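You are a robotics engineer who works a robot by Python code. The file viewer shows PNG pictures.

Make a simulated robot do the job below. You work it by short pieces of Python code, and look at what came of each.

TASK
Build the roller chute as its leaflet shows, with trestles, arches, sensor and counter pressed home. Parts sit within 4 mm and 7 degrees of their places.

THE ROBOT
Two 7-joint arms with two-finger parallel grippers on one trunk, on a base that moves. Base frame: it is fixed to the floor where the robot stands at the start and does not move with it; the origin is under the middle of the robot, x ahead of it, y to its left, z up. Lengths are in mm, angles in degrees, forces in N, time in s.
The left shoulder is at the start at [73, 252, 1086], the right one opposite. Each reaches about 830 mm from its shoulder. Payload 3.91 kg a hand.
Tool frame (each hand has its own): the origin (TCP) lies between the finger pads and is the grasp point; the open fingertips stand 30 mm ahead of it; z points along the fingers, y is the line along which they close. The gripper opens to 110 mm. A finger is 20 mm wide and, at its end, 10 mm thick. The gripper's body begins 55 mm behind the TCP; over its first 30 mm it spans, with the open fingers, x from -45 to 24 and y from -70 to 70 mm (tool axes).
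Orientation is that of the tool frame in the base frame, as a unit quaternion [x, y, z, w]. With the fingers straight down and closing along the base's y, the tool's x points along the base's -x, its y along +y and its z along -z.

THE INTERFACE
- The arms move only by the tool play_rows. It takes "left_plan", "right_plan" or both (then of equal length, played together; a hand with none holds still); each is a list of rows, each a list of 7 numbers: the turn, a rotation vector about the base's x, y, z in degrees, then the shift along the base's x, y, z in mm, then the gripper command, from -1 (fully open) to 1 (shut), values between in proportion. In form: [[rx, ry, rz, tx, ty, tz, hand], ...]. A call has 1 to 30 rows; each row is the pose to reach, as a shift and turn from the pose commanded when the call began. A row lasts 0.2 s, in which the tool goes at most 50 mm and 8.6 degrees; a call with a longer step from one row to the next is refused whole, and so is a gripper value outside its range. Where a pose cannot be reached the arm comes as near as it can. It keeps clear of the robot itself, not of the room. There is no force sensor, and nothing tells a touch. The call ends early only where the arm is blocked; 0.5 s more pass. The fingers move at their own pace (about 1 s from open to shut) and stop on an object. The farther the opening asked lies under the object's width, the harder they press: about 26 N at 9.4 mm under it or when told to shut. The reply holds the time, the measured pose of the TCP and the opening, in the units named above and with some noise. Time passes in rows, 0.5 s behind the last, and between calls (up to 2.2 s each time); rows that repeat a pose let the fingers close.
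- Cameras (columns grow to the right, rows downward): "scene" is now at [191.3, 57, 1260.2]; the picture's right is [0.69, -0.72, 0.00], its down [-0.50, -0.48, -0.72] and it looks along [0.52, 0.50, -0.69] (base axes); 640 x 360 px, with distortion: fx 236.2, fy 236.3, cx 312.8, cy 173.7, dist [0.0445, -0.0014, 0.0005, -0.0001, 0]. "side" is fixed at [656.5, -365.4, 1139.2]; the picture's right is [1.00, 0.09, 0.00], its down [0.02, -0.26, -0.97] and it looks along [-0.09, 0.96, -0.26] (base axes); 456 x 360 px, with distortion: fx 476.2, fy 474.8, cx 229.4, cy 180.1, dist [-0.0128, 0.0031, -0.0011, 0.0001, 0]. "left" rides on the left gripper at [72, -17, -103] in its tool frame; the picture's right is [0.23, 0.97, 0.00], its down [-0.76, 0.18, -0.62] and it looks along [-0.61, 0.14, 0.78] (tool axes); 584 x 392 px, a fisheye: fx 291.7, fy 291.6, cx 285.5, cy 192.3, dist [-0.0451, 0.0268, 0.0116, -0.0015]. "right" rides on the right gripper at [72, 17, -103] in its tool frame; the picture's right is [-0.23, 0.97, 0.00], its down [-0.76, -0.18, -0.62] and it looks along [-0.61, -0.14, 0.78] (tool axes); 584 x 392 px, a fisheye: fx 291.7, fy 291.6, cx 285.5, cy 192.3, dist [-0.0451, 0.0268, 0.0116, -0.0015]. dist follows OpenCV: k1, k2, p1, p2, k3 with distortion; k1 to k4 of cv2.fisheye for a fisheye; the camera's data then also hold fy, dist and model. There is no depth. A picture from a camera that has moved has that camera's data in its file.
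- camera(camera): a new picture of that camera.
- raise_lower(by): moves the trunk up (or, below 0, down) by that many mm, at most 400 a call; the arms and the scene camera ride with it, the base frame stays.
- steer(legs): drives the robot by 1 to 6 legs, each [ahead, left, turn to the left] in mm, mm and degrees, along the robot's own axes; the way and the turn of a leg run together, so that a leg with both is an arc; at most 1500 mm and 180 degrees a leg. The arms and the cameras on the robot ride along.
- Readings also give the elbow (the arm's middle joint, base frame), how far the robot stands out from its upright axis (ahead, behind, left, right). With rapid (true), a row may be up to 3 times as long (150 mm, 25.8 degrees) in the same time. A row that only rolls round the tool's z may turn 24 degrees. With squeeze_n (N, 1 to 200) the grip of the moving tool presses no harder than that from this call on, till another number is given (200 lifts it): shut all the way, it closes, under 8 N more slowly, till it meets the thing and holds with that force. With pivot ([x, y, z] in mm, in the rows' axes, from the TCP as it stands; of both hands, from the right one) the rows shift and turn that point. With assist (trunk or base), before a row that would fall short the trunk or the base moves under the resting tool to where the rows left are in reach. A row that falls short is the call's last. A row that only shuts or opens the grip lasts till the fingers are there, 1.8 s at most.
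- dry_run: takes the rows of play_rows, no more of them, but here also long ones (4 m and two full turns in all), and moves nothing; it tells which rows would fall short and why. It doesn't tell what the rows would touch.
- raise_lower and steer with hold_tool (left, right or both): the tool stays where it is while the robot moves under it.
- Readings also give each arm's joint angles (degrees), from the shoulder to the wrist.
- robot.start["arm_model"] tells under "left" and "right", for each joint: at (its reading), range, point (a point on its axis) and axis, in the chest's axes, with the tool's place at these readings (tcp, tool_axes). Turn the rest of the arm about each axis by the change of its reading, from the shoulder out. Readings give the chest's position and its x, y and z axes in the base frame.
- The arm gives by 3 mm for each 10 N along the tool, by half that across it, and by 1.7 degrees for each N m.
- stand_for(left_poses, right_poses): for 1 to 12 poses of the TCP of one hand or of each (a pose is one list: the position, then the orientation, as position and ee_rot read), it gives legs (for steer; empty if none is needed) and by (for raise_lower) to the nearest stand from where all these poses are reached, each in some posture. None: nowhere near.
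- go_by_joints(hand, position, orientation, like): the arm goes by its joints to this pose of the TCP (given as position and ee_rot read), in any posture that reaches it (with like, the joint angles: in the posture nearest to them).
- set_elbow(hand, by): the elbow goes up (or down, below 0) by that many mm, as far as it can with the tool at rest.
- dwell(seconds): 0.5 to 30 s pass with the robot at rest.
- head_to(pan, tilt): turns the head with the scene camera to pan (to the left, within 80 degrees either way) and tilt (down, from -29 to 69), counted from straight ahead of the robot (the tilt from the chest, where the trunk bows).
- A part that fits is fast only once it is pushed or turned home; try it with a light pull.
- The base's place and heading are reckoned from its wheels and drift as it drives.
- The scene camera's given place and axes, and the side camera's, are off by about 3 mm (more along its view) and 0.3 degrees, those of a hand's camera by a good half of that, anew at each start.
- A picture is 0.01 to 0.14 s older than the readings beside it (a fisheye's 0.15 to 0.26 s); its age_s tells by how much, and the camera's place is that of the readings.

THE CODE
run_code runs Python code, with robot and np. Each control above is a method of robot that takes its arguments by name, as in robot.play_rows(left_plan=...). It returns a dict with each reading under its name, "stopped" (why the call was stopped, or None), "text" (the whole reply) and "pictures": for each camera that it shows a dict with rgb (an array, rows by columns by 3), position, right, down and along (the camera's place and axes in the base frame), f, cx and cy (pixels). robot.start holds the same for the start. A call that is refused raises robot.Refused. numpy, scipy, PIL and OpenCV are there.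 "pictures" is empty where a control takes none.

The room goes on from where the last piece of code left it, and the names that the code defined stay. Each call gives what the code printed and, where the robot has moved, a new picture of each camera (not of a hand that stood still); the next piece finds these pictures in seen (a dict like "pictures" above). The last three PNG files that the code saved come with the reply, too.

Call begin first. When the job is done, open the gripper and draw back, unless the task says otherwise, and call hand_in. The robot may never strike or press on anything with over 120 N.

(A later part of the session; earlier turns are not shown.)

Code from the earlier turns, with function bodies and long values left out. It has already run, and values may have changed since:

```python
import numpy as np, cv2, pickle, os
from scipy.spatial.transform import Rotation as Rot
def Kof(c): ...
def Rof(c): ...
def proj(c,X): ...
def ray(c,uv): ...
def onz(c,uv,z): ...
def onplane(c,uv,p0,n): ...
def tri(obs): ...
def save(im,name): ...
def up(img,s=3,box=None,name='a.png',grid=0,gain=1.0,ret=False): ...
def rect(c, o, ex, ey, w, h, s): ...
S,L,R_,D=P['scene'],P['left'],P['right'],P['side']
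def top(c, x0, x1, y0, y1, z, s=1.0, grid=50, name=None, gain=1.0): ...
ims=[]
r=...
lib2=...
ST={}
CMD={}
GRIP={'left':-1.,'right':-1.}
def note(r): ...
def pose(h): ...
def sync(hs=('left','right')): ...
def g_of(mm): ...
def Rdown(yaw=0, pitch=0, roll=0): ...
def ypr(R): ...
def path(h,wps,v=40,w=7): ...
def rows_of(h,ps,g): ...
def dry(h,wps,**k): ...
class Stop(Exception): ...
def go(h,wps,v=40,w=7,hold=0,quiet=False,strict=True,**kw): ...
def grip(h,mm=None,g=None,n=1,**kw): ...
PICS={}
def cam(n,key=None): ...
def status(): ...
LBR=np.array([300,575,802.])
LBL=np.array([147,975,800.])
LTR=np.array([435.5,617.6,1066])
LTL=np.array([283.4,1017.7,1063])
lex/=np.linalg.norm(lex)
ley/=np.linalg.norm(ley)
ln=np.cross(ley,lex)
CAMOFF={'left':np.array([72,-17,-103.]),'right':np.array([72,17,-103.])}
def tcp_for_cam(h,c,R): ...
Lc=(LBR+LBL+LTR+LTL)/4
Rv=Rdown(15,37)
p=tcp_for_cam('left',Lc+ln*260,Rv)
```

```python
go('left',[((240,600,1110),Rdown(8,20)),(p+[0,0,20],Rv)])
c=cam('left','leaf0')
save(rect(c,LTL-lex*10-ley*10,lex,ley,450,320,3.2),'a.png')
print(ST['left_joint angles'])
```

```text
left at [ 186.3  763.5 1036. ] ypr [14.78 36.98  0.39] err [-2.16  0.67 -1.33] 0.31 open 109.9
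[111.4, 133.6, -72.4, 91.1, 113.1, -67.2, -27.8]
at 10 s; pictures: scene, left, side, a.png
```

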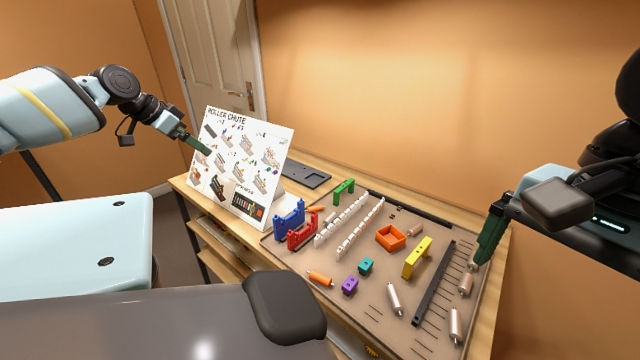

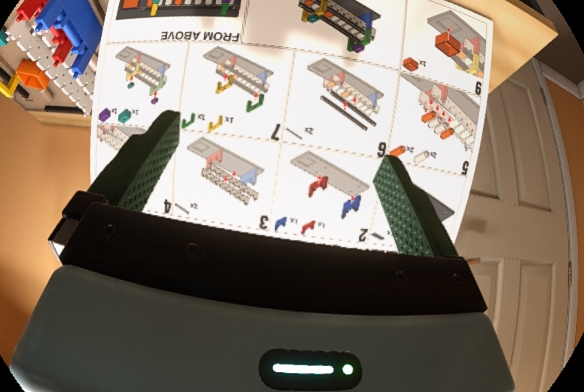

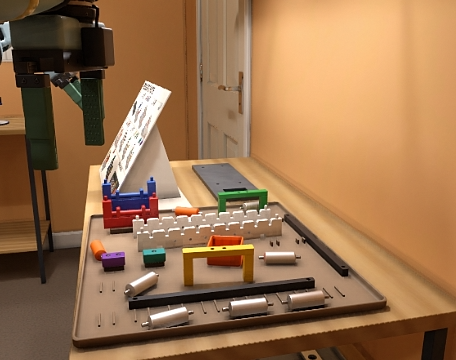

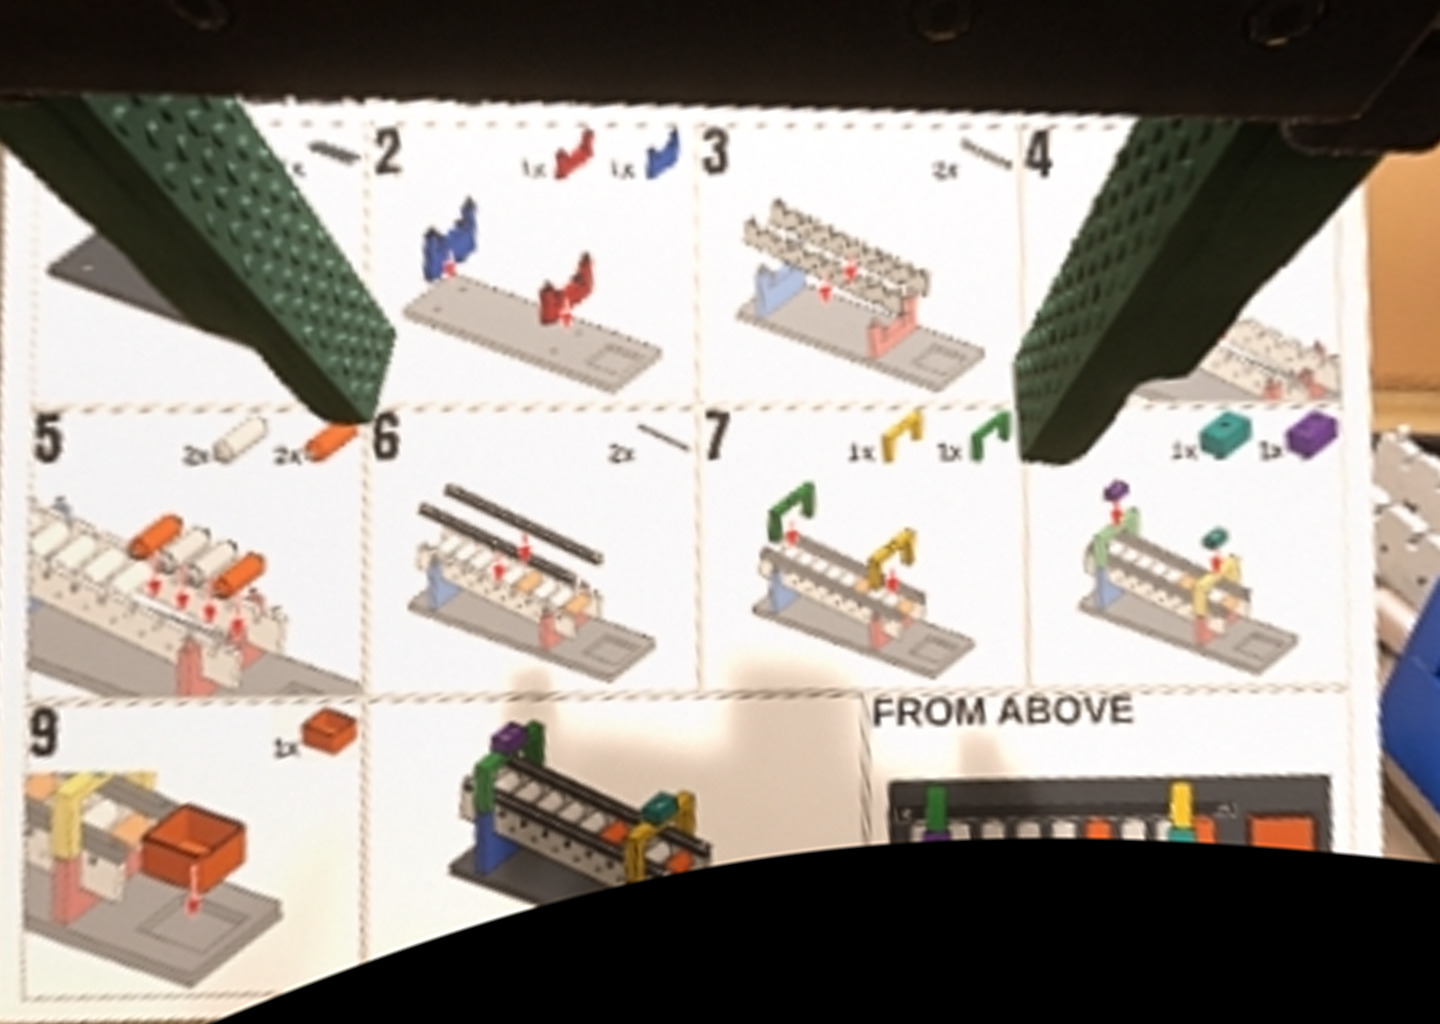

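```python
def leafshot(x,y,d=200,s=7,w=130,h=100):
    pt=LTL+lex*x+ley*y
    go('left',[(tcp_for_cam('left',pt+ln*d,Rv),Rv)],hold=1,quiet=True)
    c=cam('left',f'leaf{x}_{y}')
    return rect(c,pt-lex*w/2-ley*h/2,lex,ley,w,h,s)
a=[leafshot(x,75) for x in (365,260,160,58)]
save(np.hstack([a[3],a[2]]),'a.png');save(np.hstack([a[1],a[0]]),'b.png')
```

```text
STOPPED None [  9.91 -27.81  -1.32] 0.28232003319017673
time_s: 15.4
left_position: [227.2, 907.8, 1052.1]
left_ee_rot: [-0.122, 0.941, 0.04, 0.314]
left_opening: 109.9
left_joint angles: [77.2, 98.8, -21.9, 23.4, 100.7, -85.3, -56.7]
left_elbow: [67.1, 584.1, 1133.5]
left hand out of reach, approached as far as the arm can: row 3 (row 3: the arm is stretched; short by 30.0 mm and 0.0 degrees)
right_position: [451.3, 87.4, 1072.1]
right_ee_rot: [0.0, 1.0, 0.0, 0.001]
right_opening: 109.9
right_joint angles: [130.4, -5.0, -70.0, 77.2, -84.5, 110.6, -95.2]
right_elbow: [396.2, -194.5, 1150.2]
left joints allow a turn about the tool's z of: [110.0, -230.0]
trunk travel left (down, up): [-350.0, 164.0]
robot x, y, heading: [-5.2, -3.9, 0.1]
stands out: [501.0, 306.0, 977.0, 312.0]
chest position: [55.9, -0.2, 1096.0]
chest axes: [[0.8592, 0.0001, -0.5117], [0.0, 1.0, 0.0001], [0.5117, 0.0, 0.8592]]
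head pan, tilt: [59.9, 30.1]
Traceback (most recent call last):
  File "code7", line 7, in <module>
    a=[leafshot(x,75) for x in (365,260,160,58)]
       ~~~~~~~~^^^^^^
  File "code7", line 4, in leafshot
    go('left',[(tcp_for_cam('left',pt+ln*d,Rv),Rv)],hold=1,quiet=True)
    ~~^^^^^^^^^^^^^^^^^^^^^^^^^^^^^^^^^^^^^^^^^^^^^^^^^^^^^^^^^^^^^^^^
Stop: None
at 15 s; pictures: scene, left, side
```

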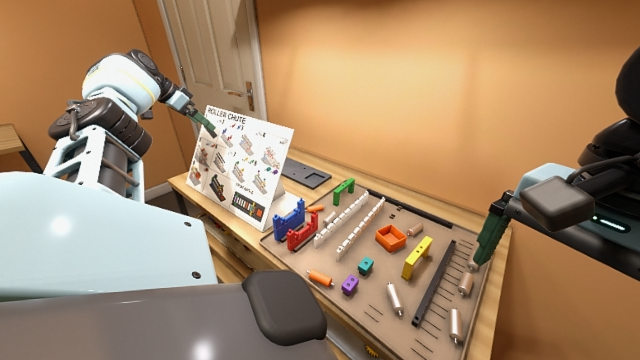

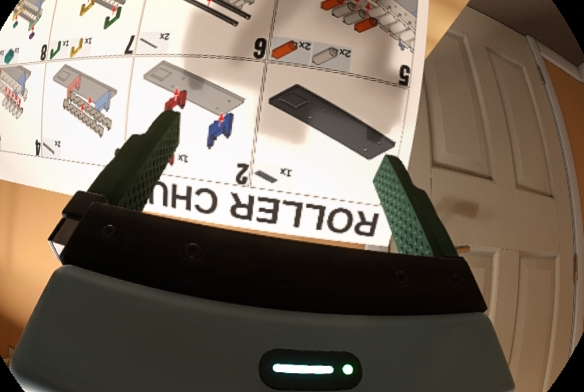

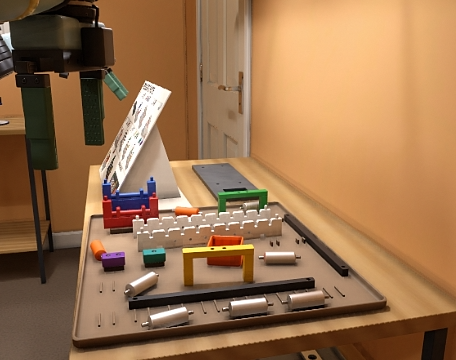

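```python
PICS['leaf58_75']=seen['left']
def leafim(key,x,y,s=7,w=116,h=100):
    return rect(PICS[key],LTL+lex*(x-w/2)+ley*(y-h/2),lex,ley,w,h,s)
a=[leafim(f'leaf{x}_75',x,75) for x in (58,160,260,365)]
save(np.hstack(a[:2]),'a.png');save(np.hstack(a[2:]),'b.png')
```

```text
at 15 s; pictures: a.png, b.png
```

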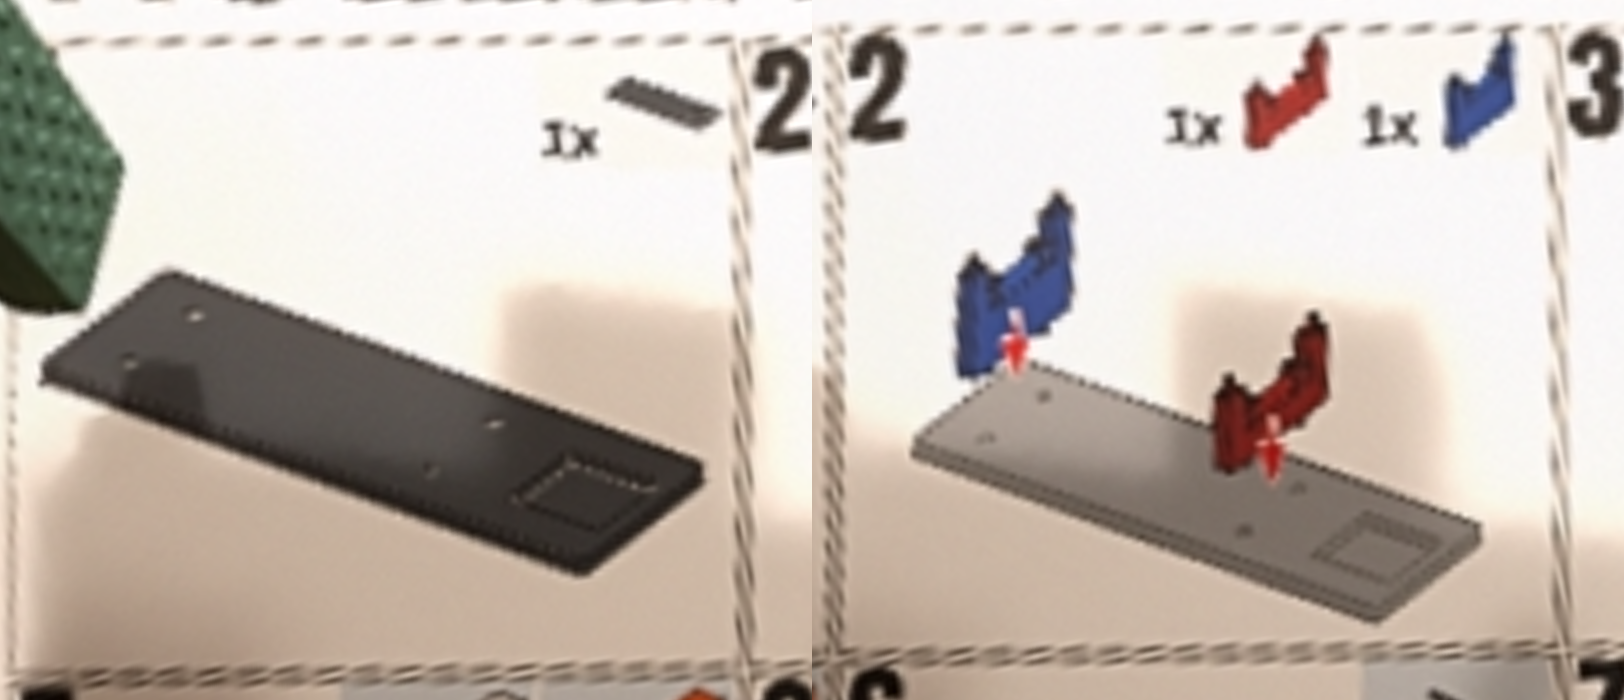

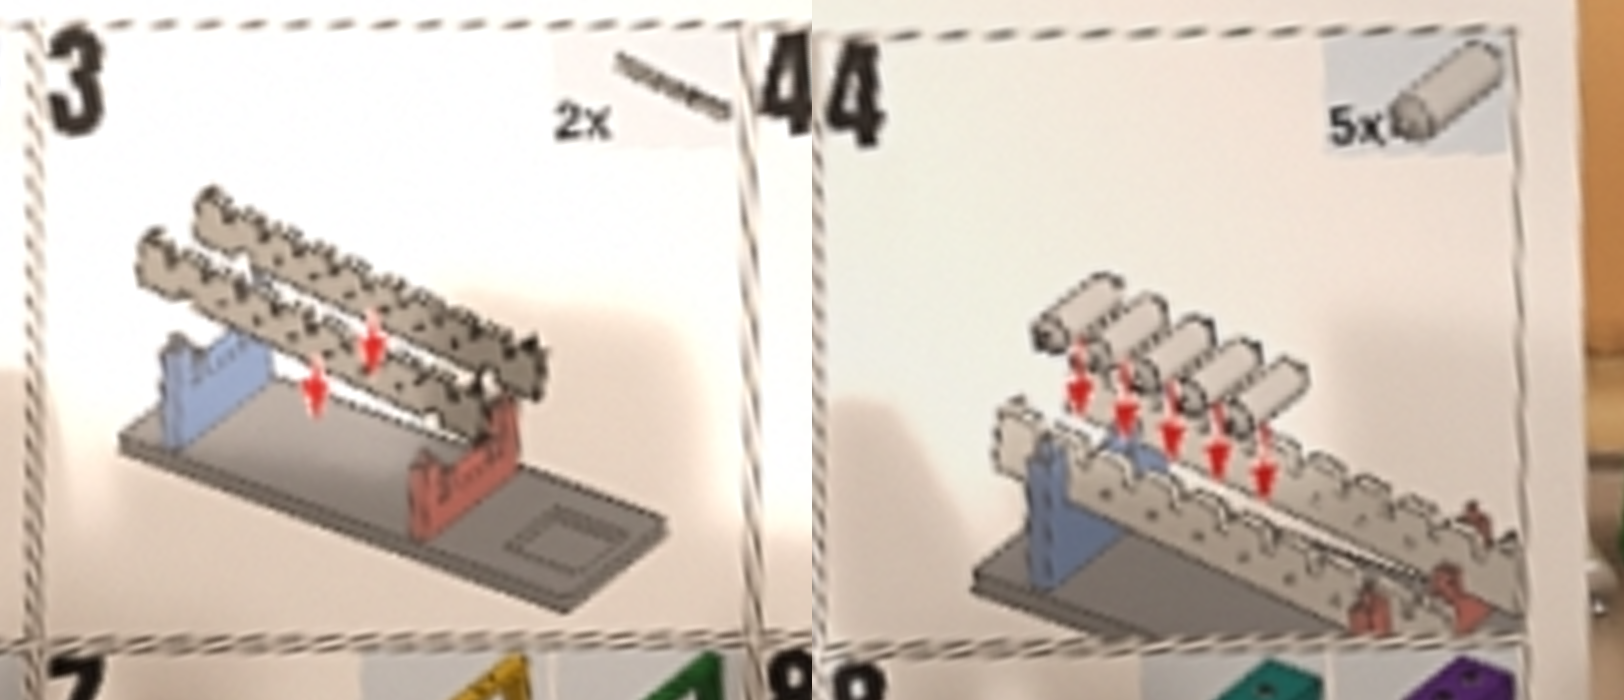

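```python
for x in (110,160,260,365): leafshot(x,165)
a=[leafim('leaf110_165',58,165)]+[leafim(f'leaf{x}_165',x,165) for x in (160,260,365)]
save(np.hstack(a[:2]),'a.png');save(np.hstack(a[2:]),'b.png')
```

```text
at 20 s; pictures: scene, left, side, a.png, b.png
```

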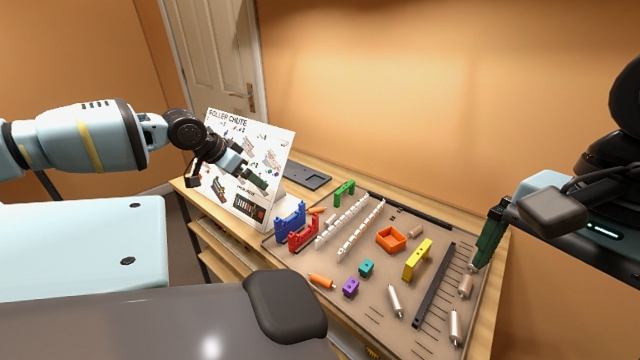

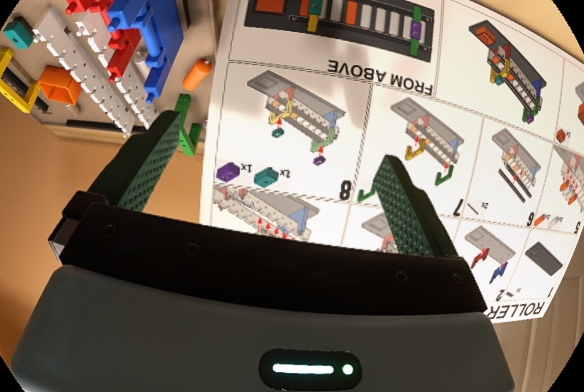

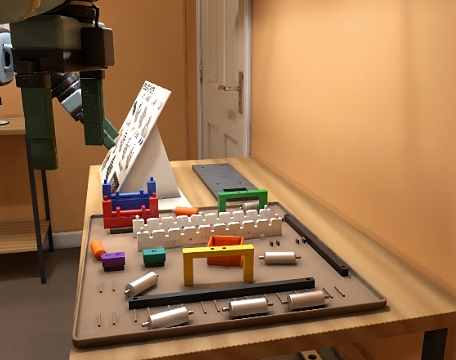

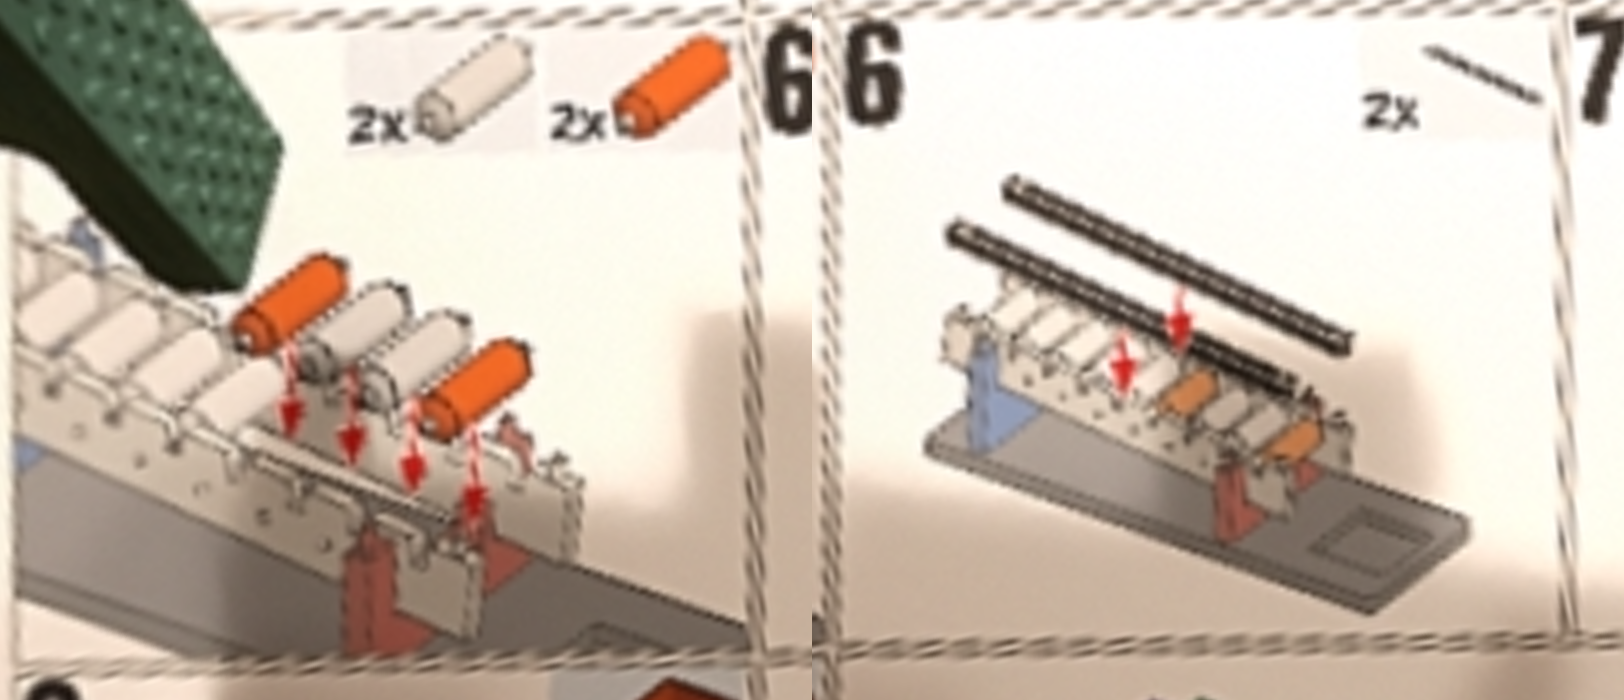

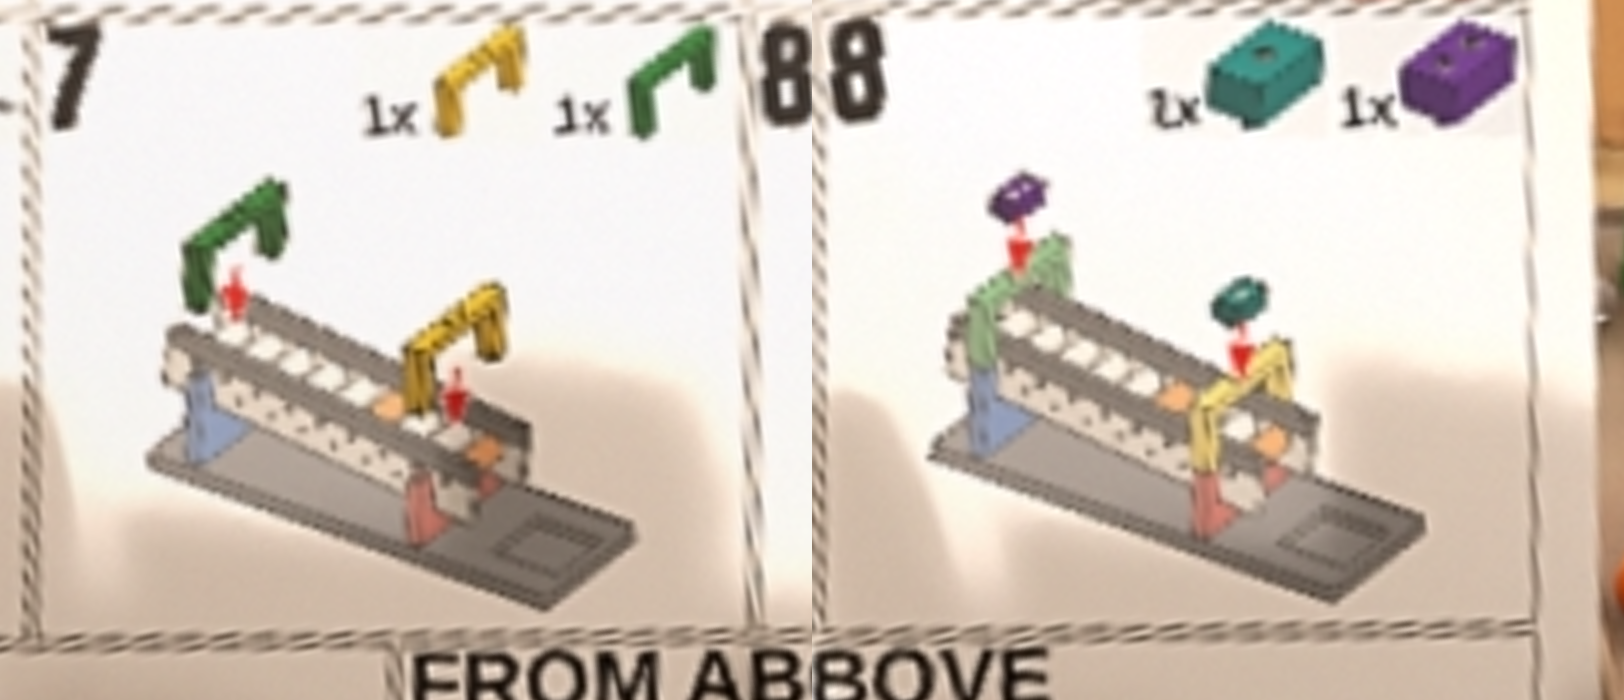

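```python
for x in (335,180,110): leafshot(x,240)
save(leafim('leaf335_240',335,252,s=9,w=160,h=90),'a.png')
save(np.hstack([leafim('leaf110_240',58,252),leafim('leaf180_240',180,252)]),'b.png')
go('left',[(CMD['left'][0]+ln*40+[0,-60,0],None),((190,700,1120),Rv)])
```

```text
left at [ 191.5  700.3 1120.9] ypr [15.18 36.86  0.28] err [1.5 0.3 0.9] 0.43 open 109.9
at 26 s; pictures: scene, left, side, a.png, b.png
```

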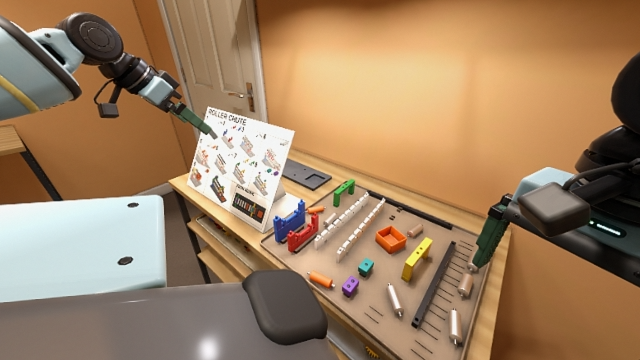

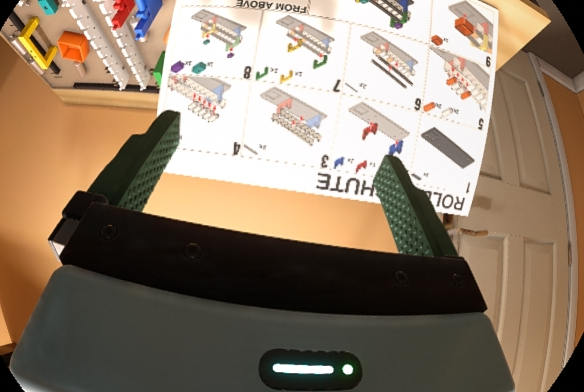

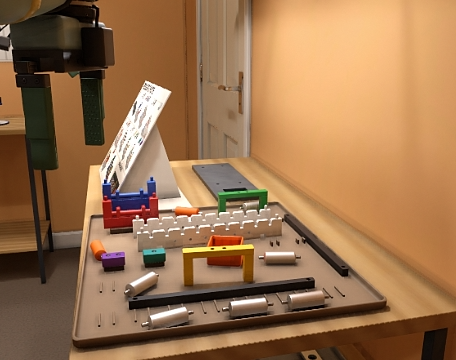

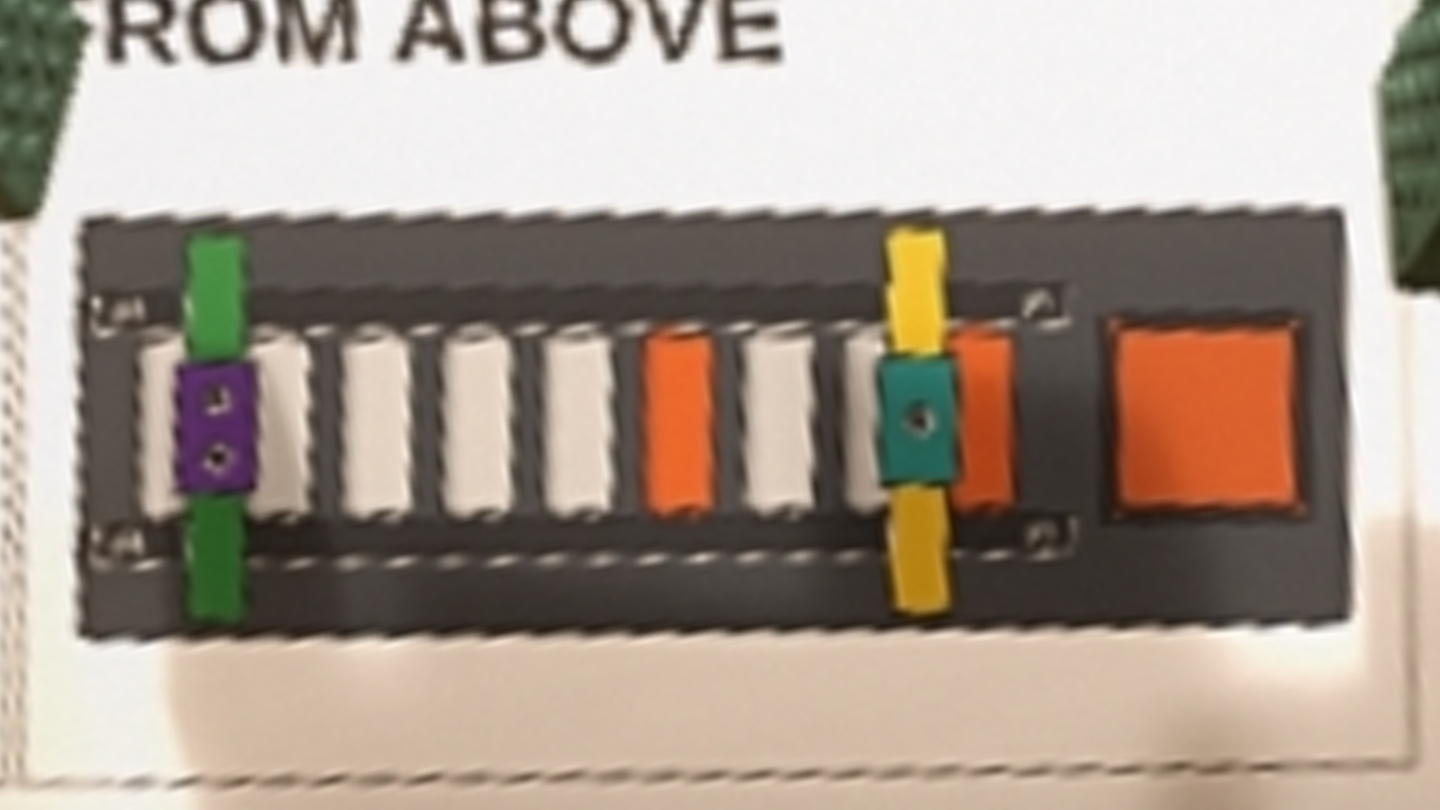

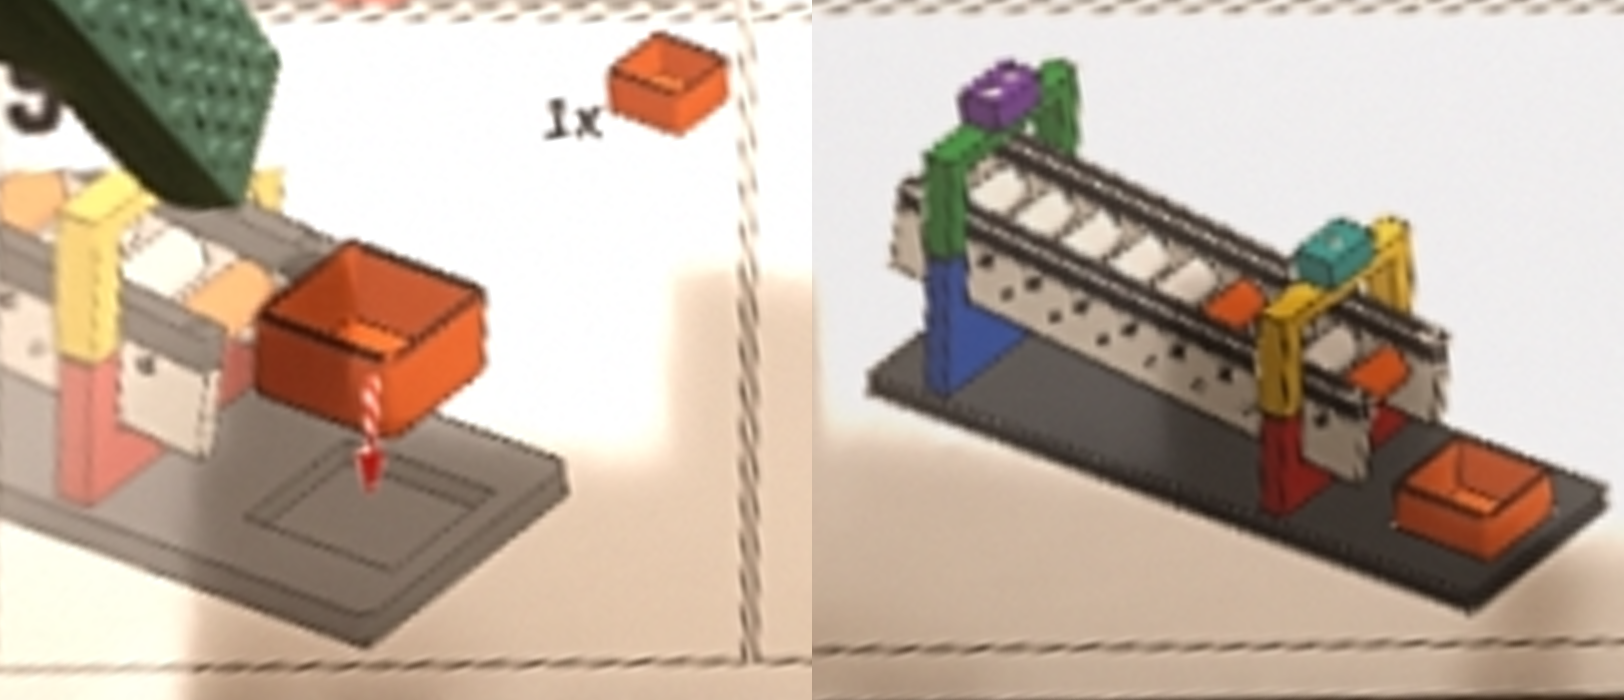

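```python
go('left',[((150,560,1150),Rdown(0,0))])
r=note(robot.raise_lower(by=160)); print(r['text']); sync()
```

```text
left at [ 148.9  559.5 1150.4] ypr [ 0.23 -0.11  0.46] err [-1.1 -0.5  0.4] 0.53 open 109.9
time_s: 30.4
left_position: [151.8, 559.7, 1308.0]
left_ee_rot: [-0.001, 1.0, 0.002, -0.002]
left_opening: 109.9
left_joint angles: [62.8, 126.3, -31.5, 110.1, 119.7, -109.1, -0.7]
left_elbow: [-133.7, 529.0, 1385.7]
right_position: [454.3, 87.2, 1227.5]
right_ee_rot: [-0.001, 1.0, -0.001, -0.002]
right_opening: 109.9
right_joint angles: [110.1, -7.6, -78.8, 59.4, -83.3, 104.7, -111.0]
right_elbow: [318.5, -176.5, 1339.5]
trunk travel left (down, up): [-514.0, 0.0]
robot x, y, heading: [-5.1, -3.9, 0.1]
stands out: [503.0, 280.0, 631.0, 314.0]
chest position: [-15.2, 0.9, 1261.7]
chest axes: [[0.9923, -0.0002, -0.1242], [0.0002, 1.0, -0.0001], [0.1242, 0.0001, 0.9923]]
head pan, tilt: [59.9, 30.1]
at 30 s; pictures: scene, right, left, side
```

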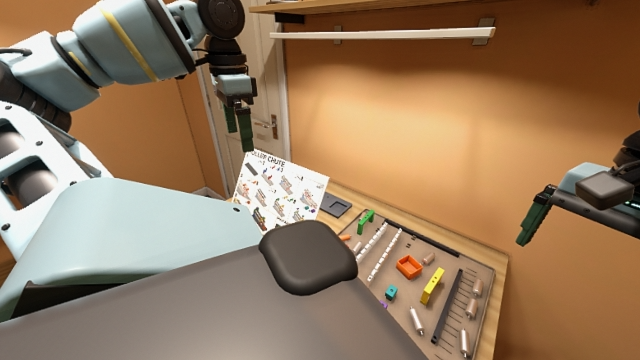

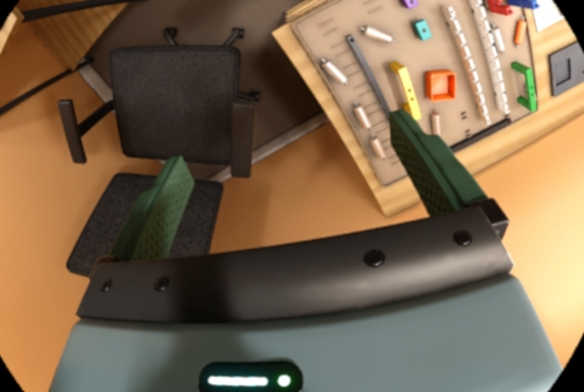

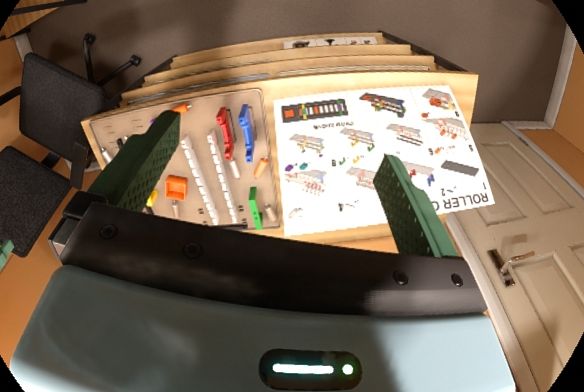

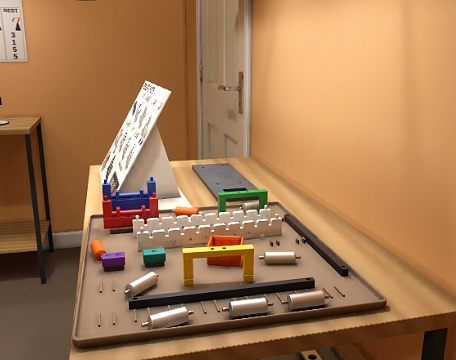

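```python
PICS['S_hi']=seen['scene']
go('left',[((100,560,1250),Rdown(-90,0))])
c=cam('left','base1')
top(c,-900,900,-900,900,0,0.55,grid=100,name='a.png',gain=1.5)
go('left',[((50,560,1250),Rdown(-90,20))])
c=cam('left','base2'); up(c,2,None,'b.png',gain=1.6)
print(ST['left_joint angles'])
```

```text
left at [  99.2  563.  1251.6] ypr [-90.     0.16  -0.16] err [-0.8  3.   1.6] 0.23 open 109.9
left at [  47.8  561.2 1252.4] ypr [-90.03  20.52   0.17] err [-2.2  1.2  2.4] 0.55 open 109.9
[81.6, 138.0, -57.5, 110.7, 129.7, -112.1, -104.6]
at 34 s; pictures: scene, left, side, a.png, b.png
```

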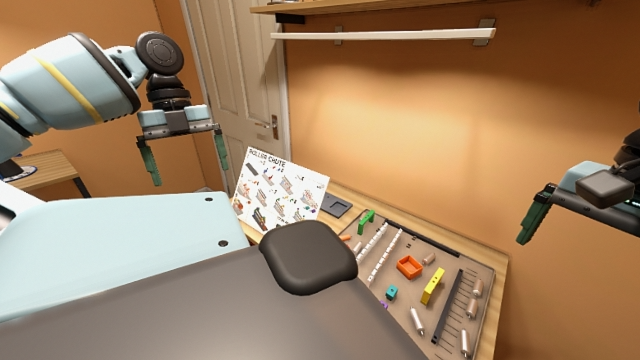

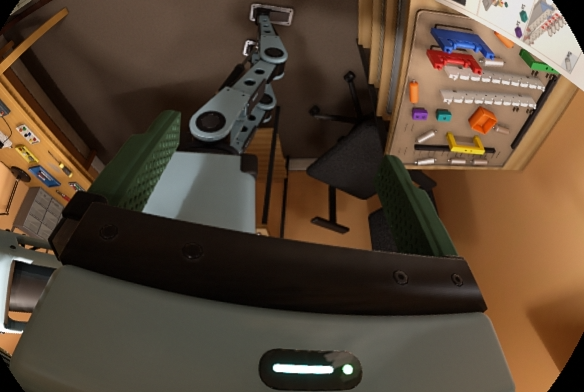

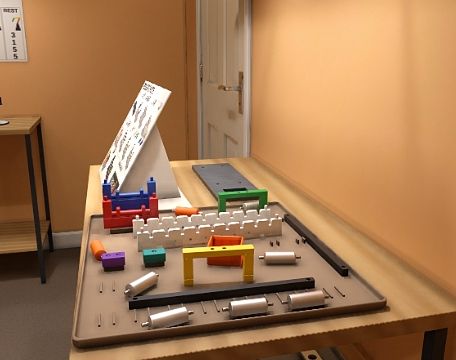

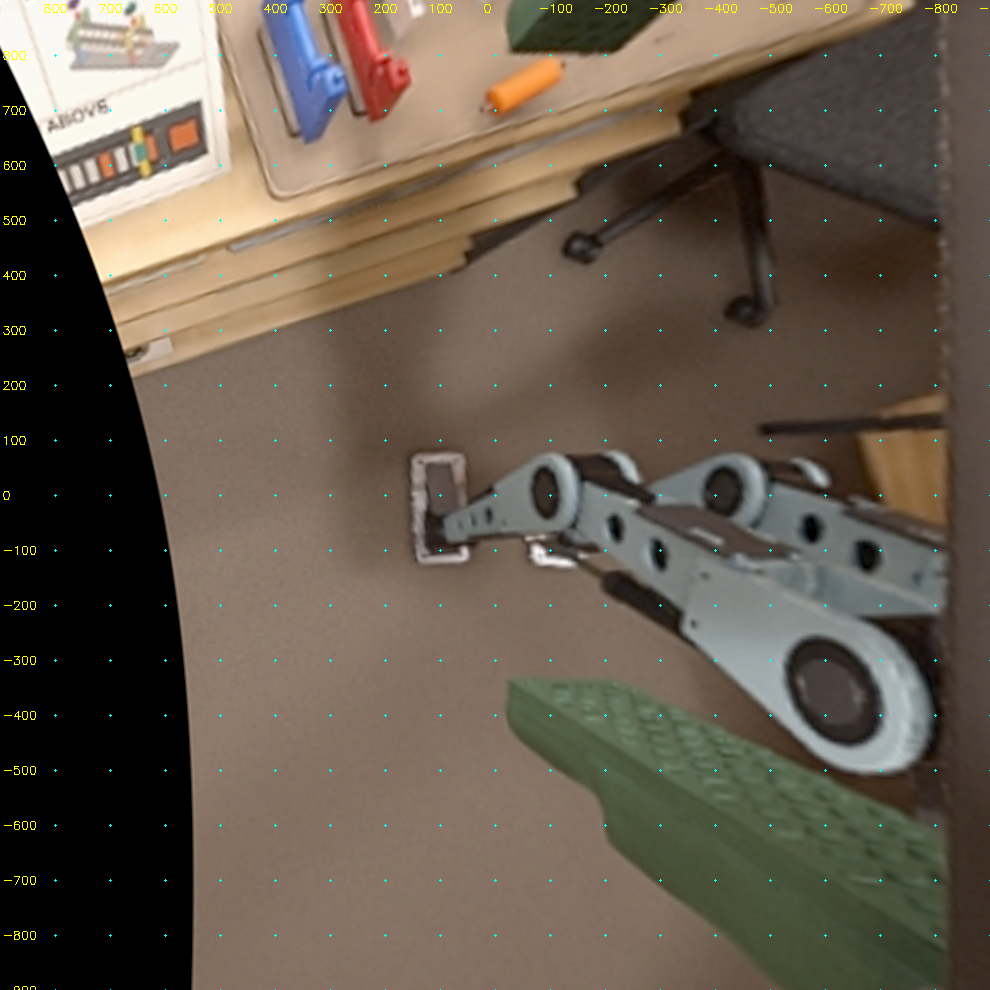

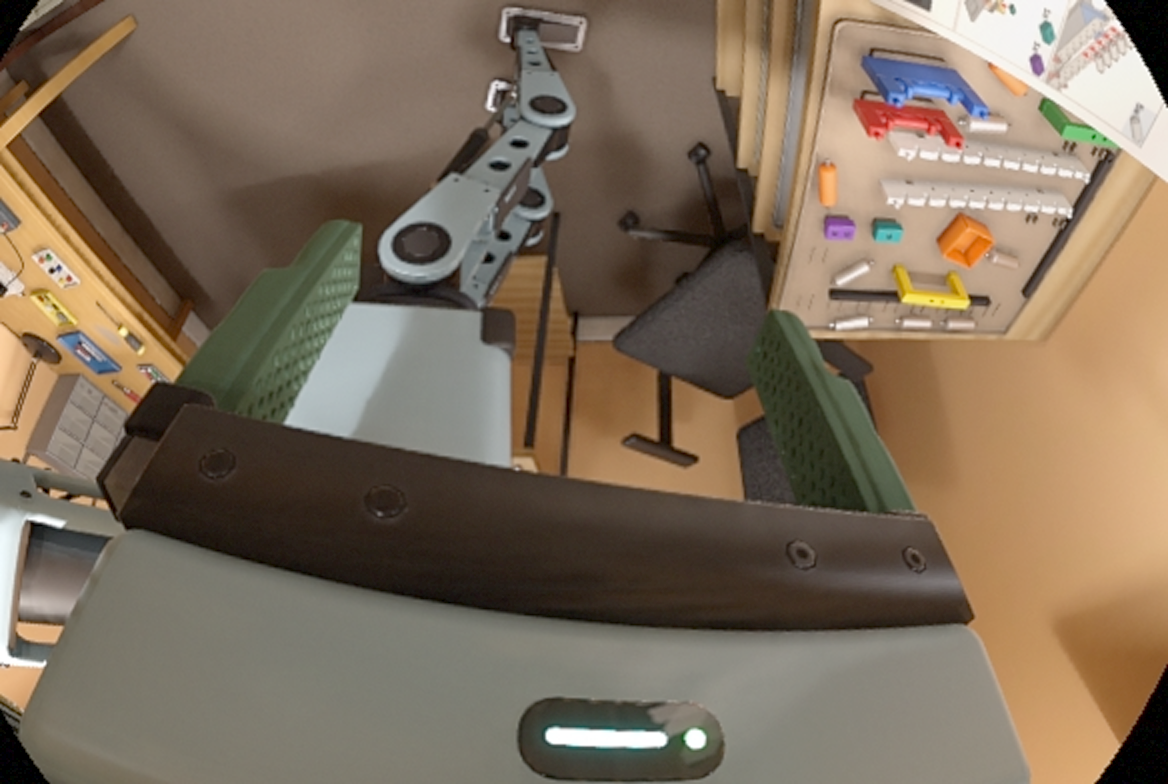

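```python
b2=PICS['base2']
for nm,uv,y in [('knee front',(287.5,52),140),('hip front',(233,115),150),('foot tip',(293,15),100),('chest front',(256,200),150),('chest front low',(256,158),150)]:
    print(nm,onplane(b2,uv,[0,y,0],[0,1,0]))
TH=18.9
def tabframe():
    global eu,ev
    eu=np.array([np.cos(np.radians(TH)),np.sin(np.radians(TH)),0]); ev=np.array([-eu[1],eu[0],0])
tabframe()
def uvz(p): p=np.asarray(p,float); return np.stack([p@eu,p@ev,p[...,2]],-1)
def xyz(u,v,z): return eu*u+ev*v+np.array([0,0,z])
Sh=PICS['S_hi']
for nm,uv in [('bracket',(483,44)),('bracket2',(338,44)),('bracket top',(484,19)),('shelf',(290,22))]:
    print(nm,uvz(onplane(Sh,uv,eu*935,eu)))
for uu in (850,880): print('lamp',uvz(onplane(Sh,(495,36),eu*uu,eu)),uvz(onplane(Sh,(272,38),eu*uu,eu)))
print('table back corners',uvz(onz(S,(424,135),798)),uvz(onz(D,(250,157),798)))
for i in range(4):
    r=note(robot.dwell(seconds=0.5)); print(ST['time_s'],ST['left_position'],ST['left_ee_rot'],ST['chest position'],ST['robot x, y, heading'])
print(CMD['left'][0],CMD['left'][1].as_quat())
```

```text
knee front [ 84.55 140.   446.45]
hip front [-29.21 150.   812.81]
foot tip [ 89.15 100.    16.53]
chest front [  59.38  150.   1036.53]
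chest front low [ 45.6  150.   932.01]
bracket [ 935.    196.74 1439.96]
bracket2 [ 935.    671.24 1437.05]
bracket top [ 935.    213.09 1495.34]
shelf [ 935.    929.77 1513.26]
lamp [ 850.    164.68 1458.54] [ 850.    956.43 1455.26]
lamp [ 880.    168.92 1458.17] [ 880.    991.46 1454.77]
table back corners [969.53 -64.7  798.  ] [938.1  960.83 798.  ]
34.9 [48.2, 561.1, 1252.4] [0.696, 0.696, -0.124, 0.126] [-16.8, 0.2, 1263.4] [-5.2, -3.9, 0.1]
35.4 [47.8, 560.1, 1251.8] [0.696, 0.696, -0.124, 0.126] [-16.8, 0.2, 1263.4] [-5.2, -3.9, 0.1]
35.9 [47.8, 560.1, 1251.8] [0.696, 0.696, -0.124, 0.126] [-16.7, 0.2, 1263.4] [-5.2, -3.9, 0.1]
36.4 [47.8, 560.1, 1251.8] [0.696, 0.696, -0.124, 0.126] [-16.7, 0.2, 1263.4] [-5.2, -3.9, 0.1]
[  50.  560. 1250.] [ 0.7   0.7  -0.12  0.12]
at 36 s; pictures: scene, side
```

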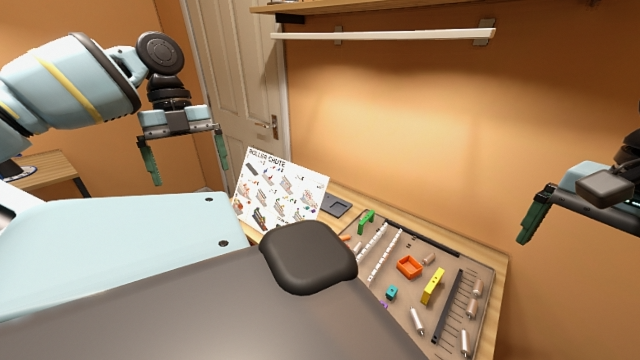

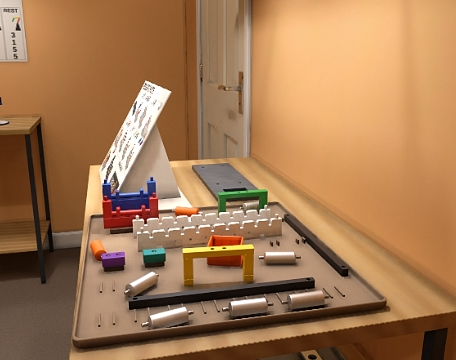

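```python
sync()
go('right',[((400,-150,1230),Rdown(0,0)),((280,-330,1230),Rdown(0,0))])
go('left',[((150,500,1230),Rdown(-45,0)),((330,330,1200),Rdown(0,0))])
status()
def rob():
    x,y,h=ST['robot x, y, heading']; return np.array([x,y,0.]),h
def walk(u,v,head=None,**kw):
    p,h=rob(); t=xyz(u,v,0); head=TH if head is None else head
    legs=[]
    if abs(head-h)>0.7: legs.append([0,0,float(head-h)]); h=head
    d=Rot.from_euler('z',-h,degrees=True).apply(t-p)
    legs.append([float(d[0]),float(d[1]),0])
    r=note(robot.steer(legs=legs,**kw)); sync()
    print('walk',legs,r['stopped'],'->',uvz(rob()[0]),rob()[1])
    if r['stopped']: print(r['text']); raise Stop(r['stopped'])
    return r
walk(230,180)
robot.head_to(pan=15,tilt=45)
status()
```

```text
right at [ 280.3 -330.  1229.2] ypr [ 0.23 -0.    0.  ] err [ 0.3  0.  -0.8] 0.23 open 109.9
left at [ 330.3  331.  1201.5] ypr [ 0.34  0.11 -0.23] err [0.3 1.  1.5] 0.43 open 109.9
stopped None
time_s 43.2
left_position [330.3, 331.0, 1201.5]
left_ee_rot [-0.003, 1.0, -0.002, 0.001]
left_opening 109.9
left_joint angles [-6.4, 134.3, 16.4, 122.2, 127.9, -68.0, 36.5]
left_elbow [78.5, 483.9, 1487.3]
right_position [279.8, -330.8, 1230.6]
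right_ee_rot [-0.001, 1.0, -0.001, 0.0]
right_opening 109.9
right_joint angles [113.8, 73.8, -76.8, 128.9, -66.2, 109.7, -120.3]
right_elbow [113.7, -561.2, 1306.8]
trunk travel left (down, up) [-514.0, 0.0]
robot x, y, heading [-5.2, -3.9, 0.1]
stands out [381.0, 280.0, 565.0, 633.0]
chest position [-21.5, 0.6, 1264.2]
chest axes [[0.9943, 0.0, -0.107], [0.0, 1.0, -0.0002], [0.107, 0.0002, 0.9943]]
head pan, tilt [59.9, 30.1]
left joints allow a turn about the tool's z of [220.0, -140.0]
left hand out of reach, approached as far as the arm can row 3 (row 3: the arm is stretched; short by 30.0 mm and 0.0 degrees)
right joints allow a turn about the tool's z of [290.0, -50.0]
walk [[0, 0, 18.799999999999997], [236.18292179687597, 182.00536232479706, 0]] stopped in leg 2: the robot was blocked (the scanner: something stands in the base's way); the commanded pose is now the measured one -> [142.88 112.91   0.  ] 18.8
time_s: 50.6
left_position: [308.7, 573.0, 1200.9]
left_ee_rot: [-0.164, 0.986, -0.001, 0.0]
left_opening: 109.9
left_joint angles: [-6.6, 134.4, 16.5, 121.9, 128.1, -68.1, 36.2]
left_elbow: [22.4, 638.8, 1489.2]
right_position: [474.5, -71.6, 1230.0]
right_ee_rot: [-0.164, 0.986, -0.001, 0.0]
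right_opening: 109.9
right_joint angles: [113.8, 73.9, -76.7, 128.9, -66.2, 109.8, -120.3]
right_elbow: [388.6, -343.4, 1305.1]
trunk travel left (down, up): [-517.0, -2.0]
robot x, y, heading: [98.6, 153.1, 18.8]
stands out: [382.0, 280.0, 564.0, 633.0]
chest position: [83.0, 146.5, 1264.7]
chest axes: [[0.9411, 0.3204, -0.1076], [-0.3223, 0.9466, 0.0], [0.1018, 0.0347, 0.9942]]
head pan, tilt: [59.9, 30.1]
stopped in leg 2: the robot was blocked (the scanner: something stands in the base's way); the commanded pose is now the measured one
Traceback (most recent call last):
  File "code14", line 18, in <module>
    walk(230,180)
    ~~~~^^^^^^^^^
  File "code14", line 16, in walk
    if r['stopped']: print(r['text']); raise Stop(r['stopped'])
                                       ^^^^^^^^^^^^^^^^^^^^^^^^
Stop: stopped in leg 2: the robot was blocked (the scanner: something stands in the base's way); the commanded pose is now the measured one
at 51 s; pictures: scene, right, left, side
```

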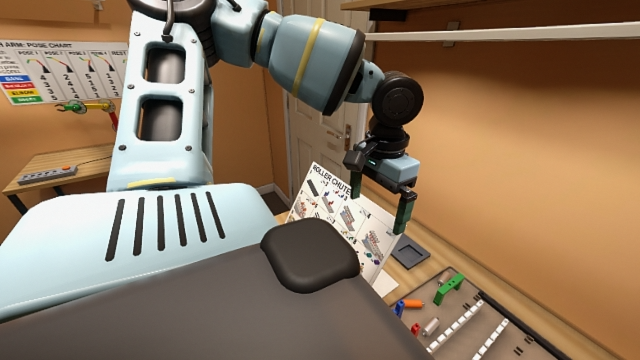

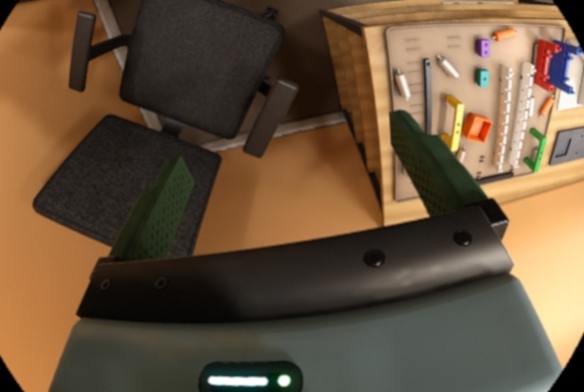

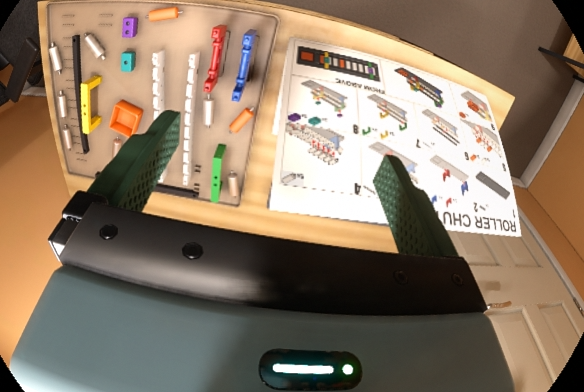

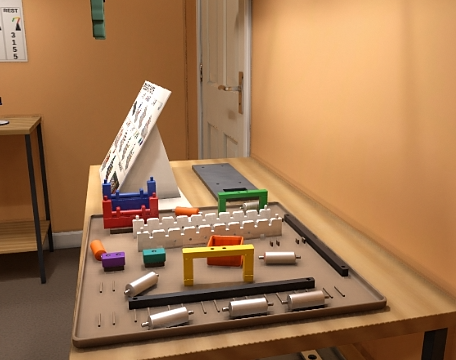

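```python
def P7(u,v,z,yaw): return [float(x) for x in list(xyz(u,v,z))+list(Rdown(TH+yaw).as_quat())]
poses=[P7(795,845,870,0),P7(795,845,990,0),P7(795,530,850,0),P7(750,10,840,0),P7(500,200,840,0),P7(840,200,840,-90),P7(830,730,900,-90)]
for ps in (poses,poses[:3]):
    r=robot.stand_for(left_poses=ps); print({k:v for k,v in r.items() if k not in('pictures',)})
am=robot.start['arm_model']
def fk(h,q,chest=None):
    m=am[h]; T=np.eye(4); pts=[]
    for i in range(7):
        a=np.array(m['axis'][i]); a=a/np.linalg.norm(a); p=np.array(m['point'][i]); R=Rot.from_rotvec(a*np.radians(q[i]-m['at'][i])).as_matrix()
        pts.append(T[:3,:3]@p+T[:3,3])
        Ti=np.eye(4); Ti[:3,:3]=R; Ti[:3,3]=p-R@p; T=T@Ti
    tcp=T[:3,:3]@np.array(m['tcp'])+T[:3,3]; Rt=T[:3,:3]@np.array(m['tool_axes']).T
    cp,cR=chest if chest is not None else (np.array(ST['chest position']),np.array(ST['chest axes']).T)
    return cR@tcp+cp,cR@Rt,np.array(pts)@cR.T+cp
t,Rt,pts=fk('left',ST['left_joint angles']); print(t,ST['left_position'],ypr(Rot.from_matrix(Rt))); print(pts,ST['left_elbow'])
t,Rt,pts=fk('left',[0]*7,(np.zeros(3),np.eye(3))); print(t,Rt,pts)
```

```text
{'stopped': None, 'text': 'legs: None\nby: None', 'legs': None, 'by': None}
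{'stopped': None, 'text': 'legs: [[-75.0, 450.0, 0.0], [0.0, 0.0, -60.0]]\nby: -100.0', 'legs': [[-75.0, 450.0, 0.0], [0.0, 0.0, -60.0]], 'by': -100.0}
[ 308.31  572.68 1201.92] [308.7, 573.0, 1200.9] [18.97 -0.01 -0.06]
[[  43.16  325.19 1262.55]
 [  20.6   391.45 1262.55]
 [  12.22  463.99 1330.63]
 [  22.43  636.94 1489.2 ]
 [ 123.1   630.44 1469.74]
 [ 308.29  572.91 1391.91]
 [ 308.28  572.84 1336.89]] [22.4, 638.8, 1489.2]
[  19.97  251.97 -830.  ] [[-1. -0.  0.]
 [-0.  1.  0.]
 [-0.  0. -1.]] [[  20.    182.      0.  ]
 [  20.    252.      0.  ]
 [  20.    251.95  -99.84]
 [  49.98  252.01 -332.79]
 [  19.95  251.98 -431.05]
 [  19.98  251.99 -640.01]
 [  19.95  251.98 -695.03]]
at 51 s; pictures: scene, side
```

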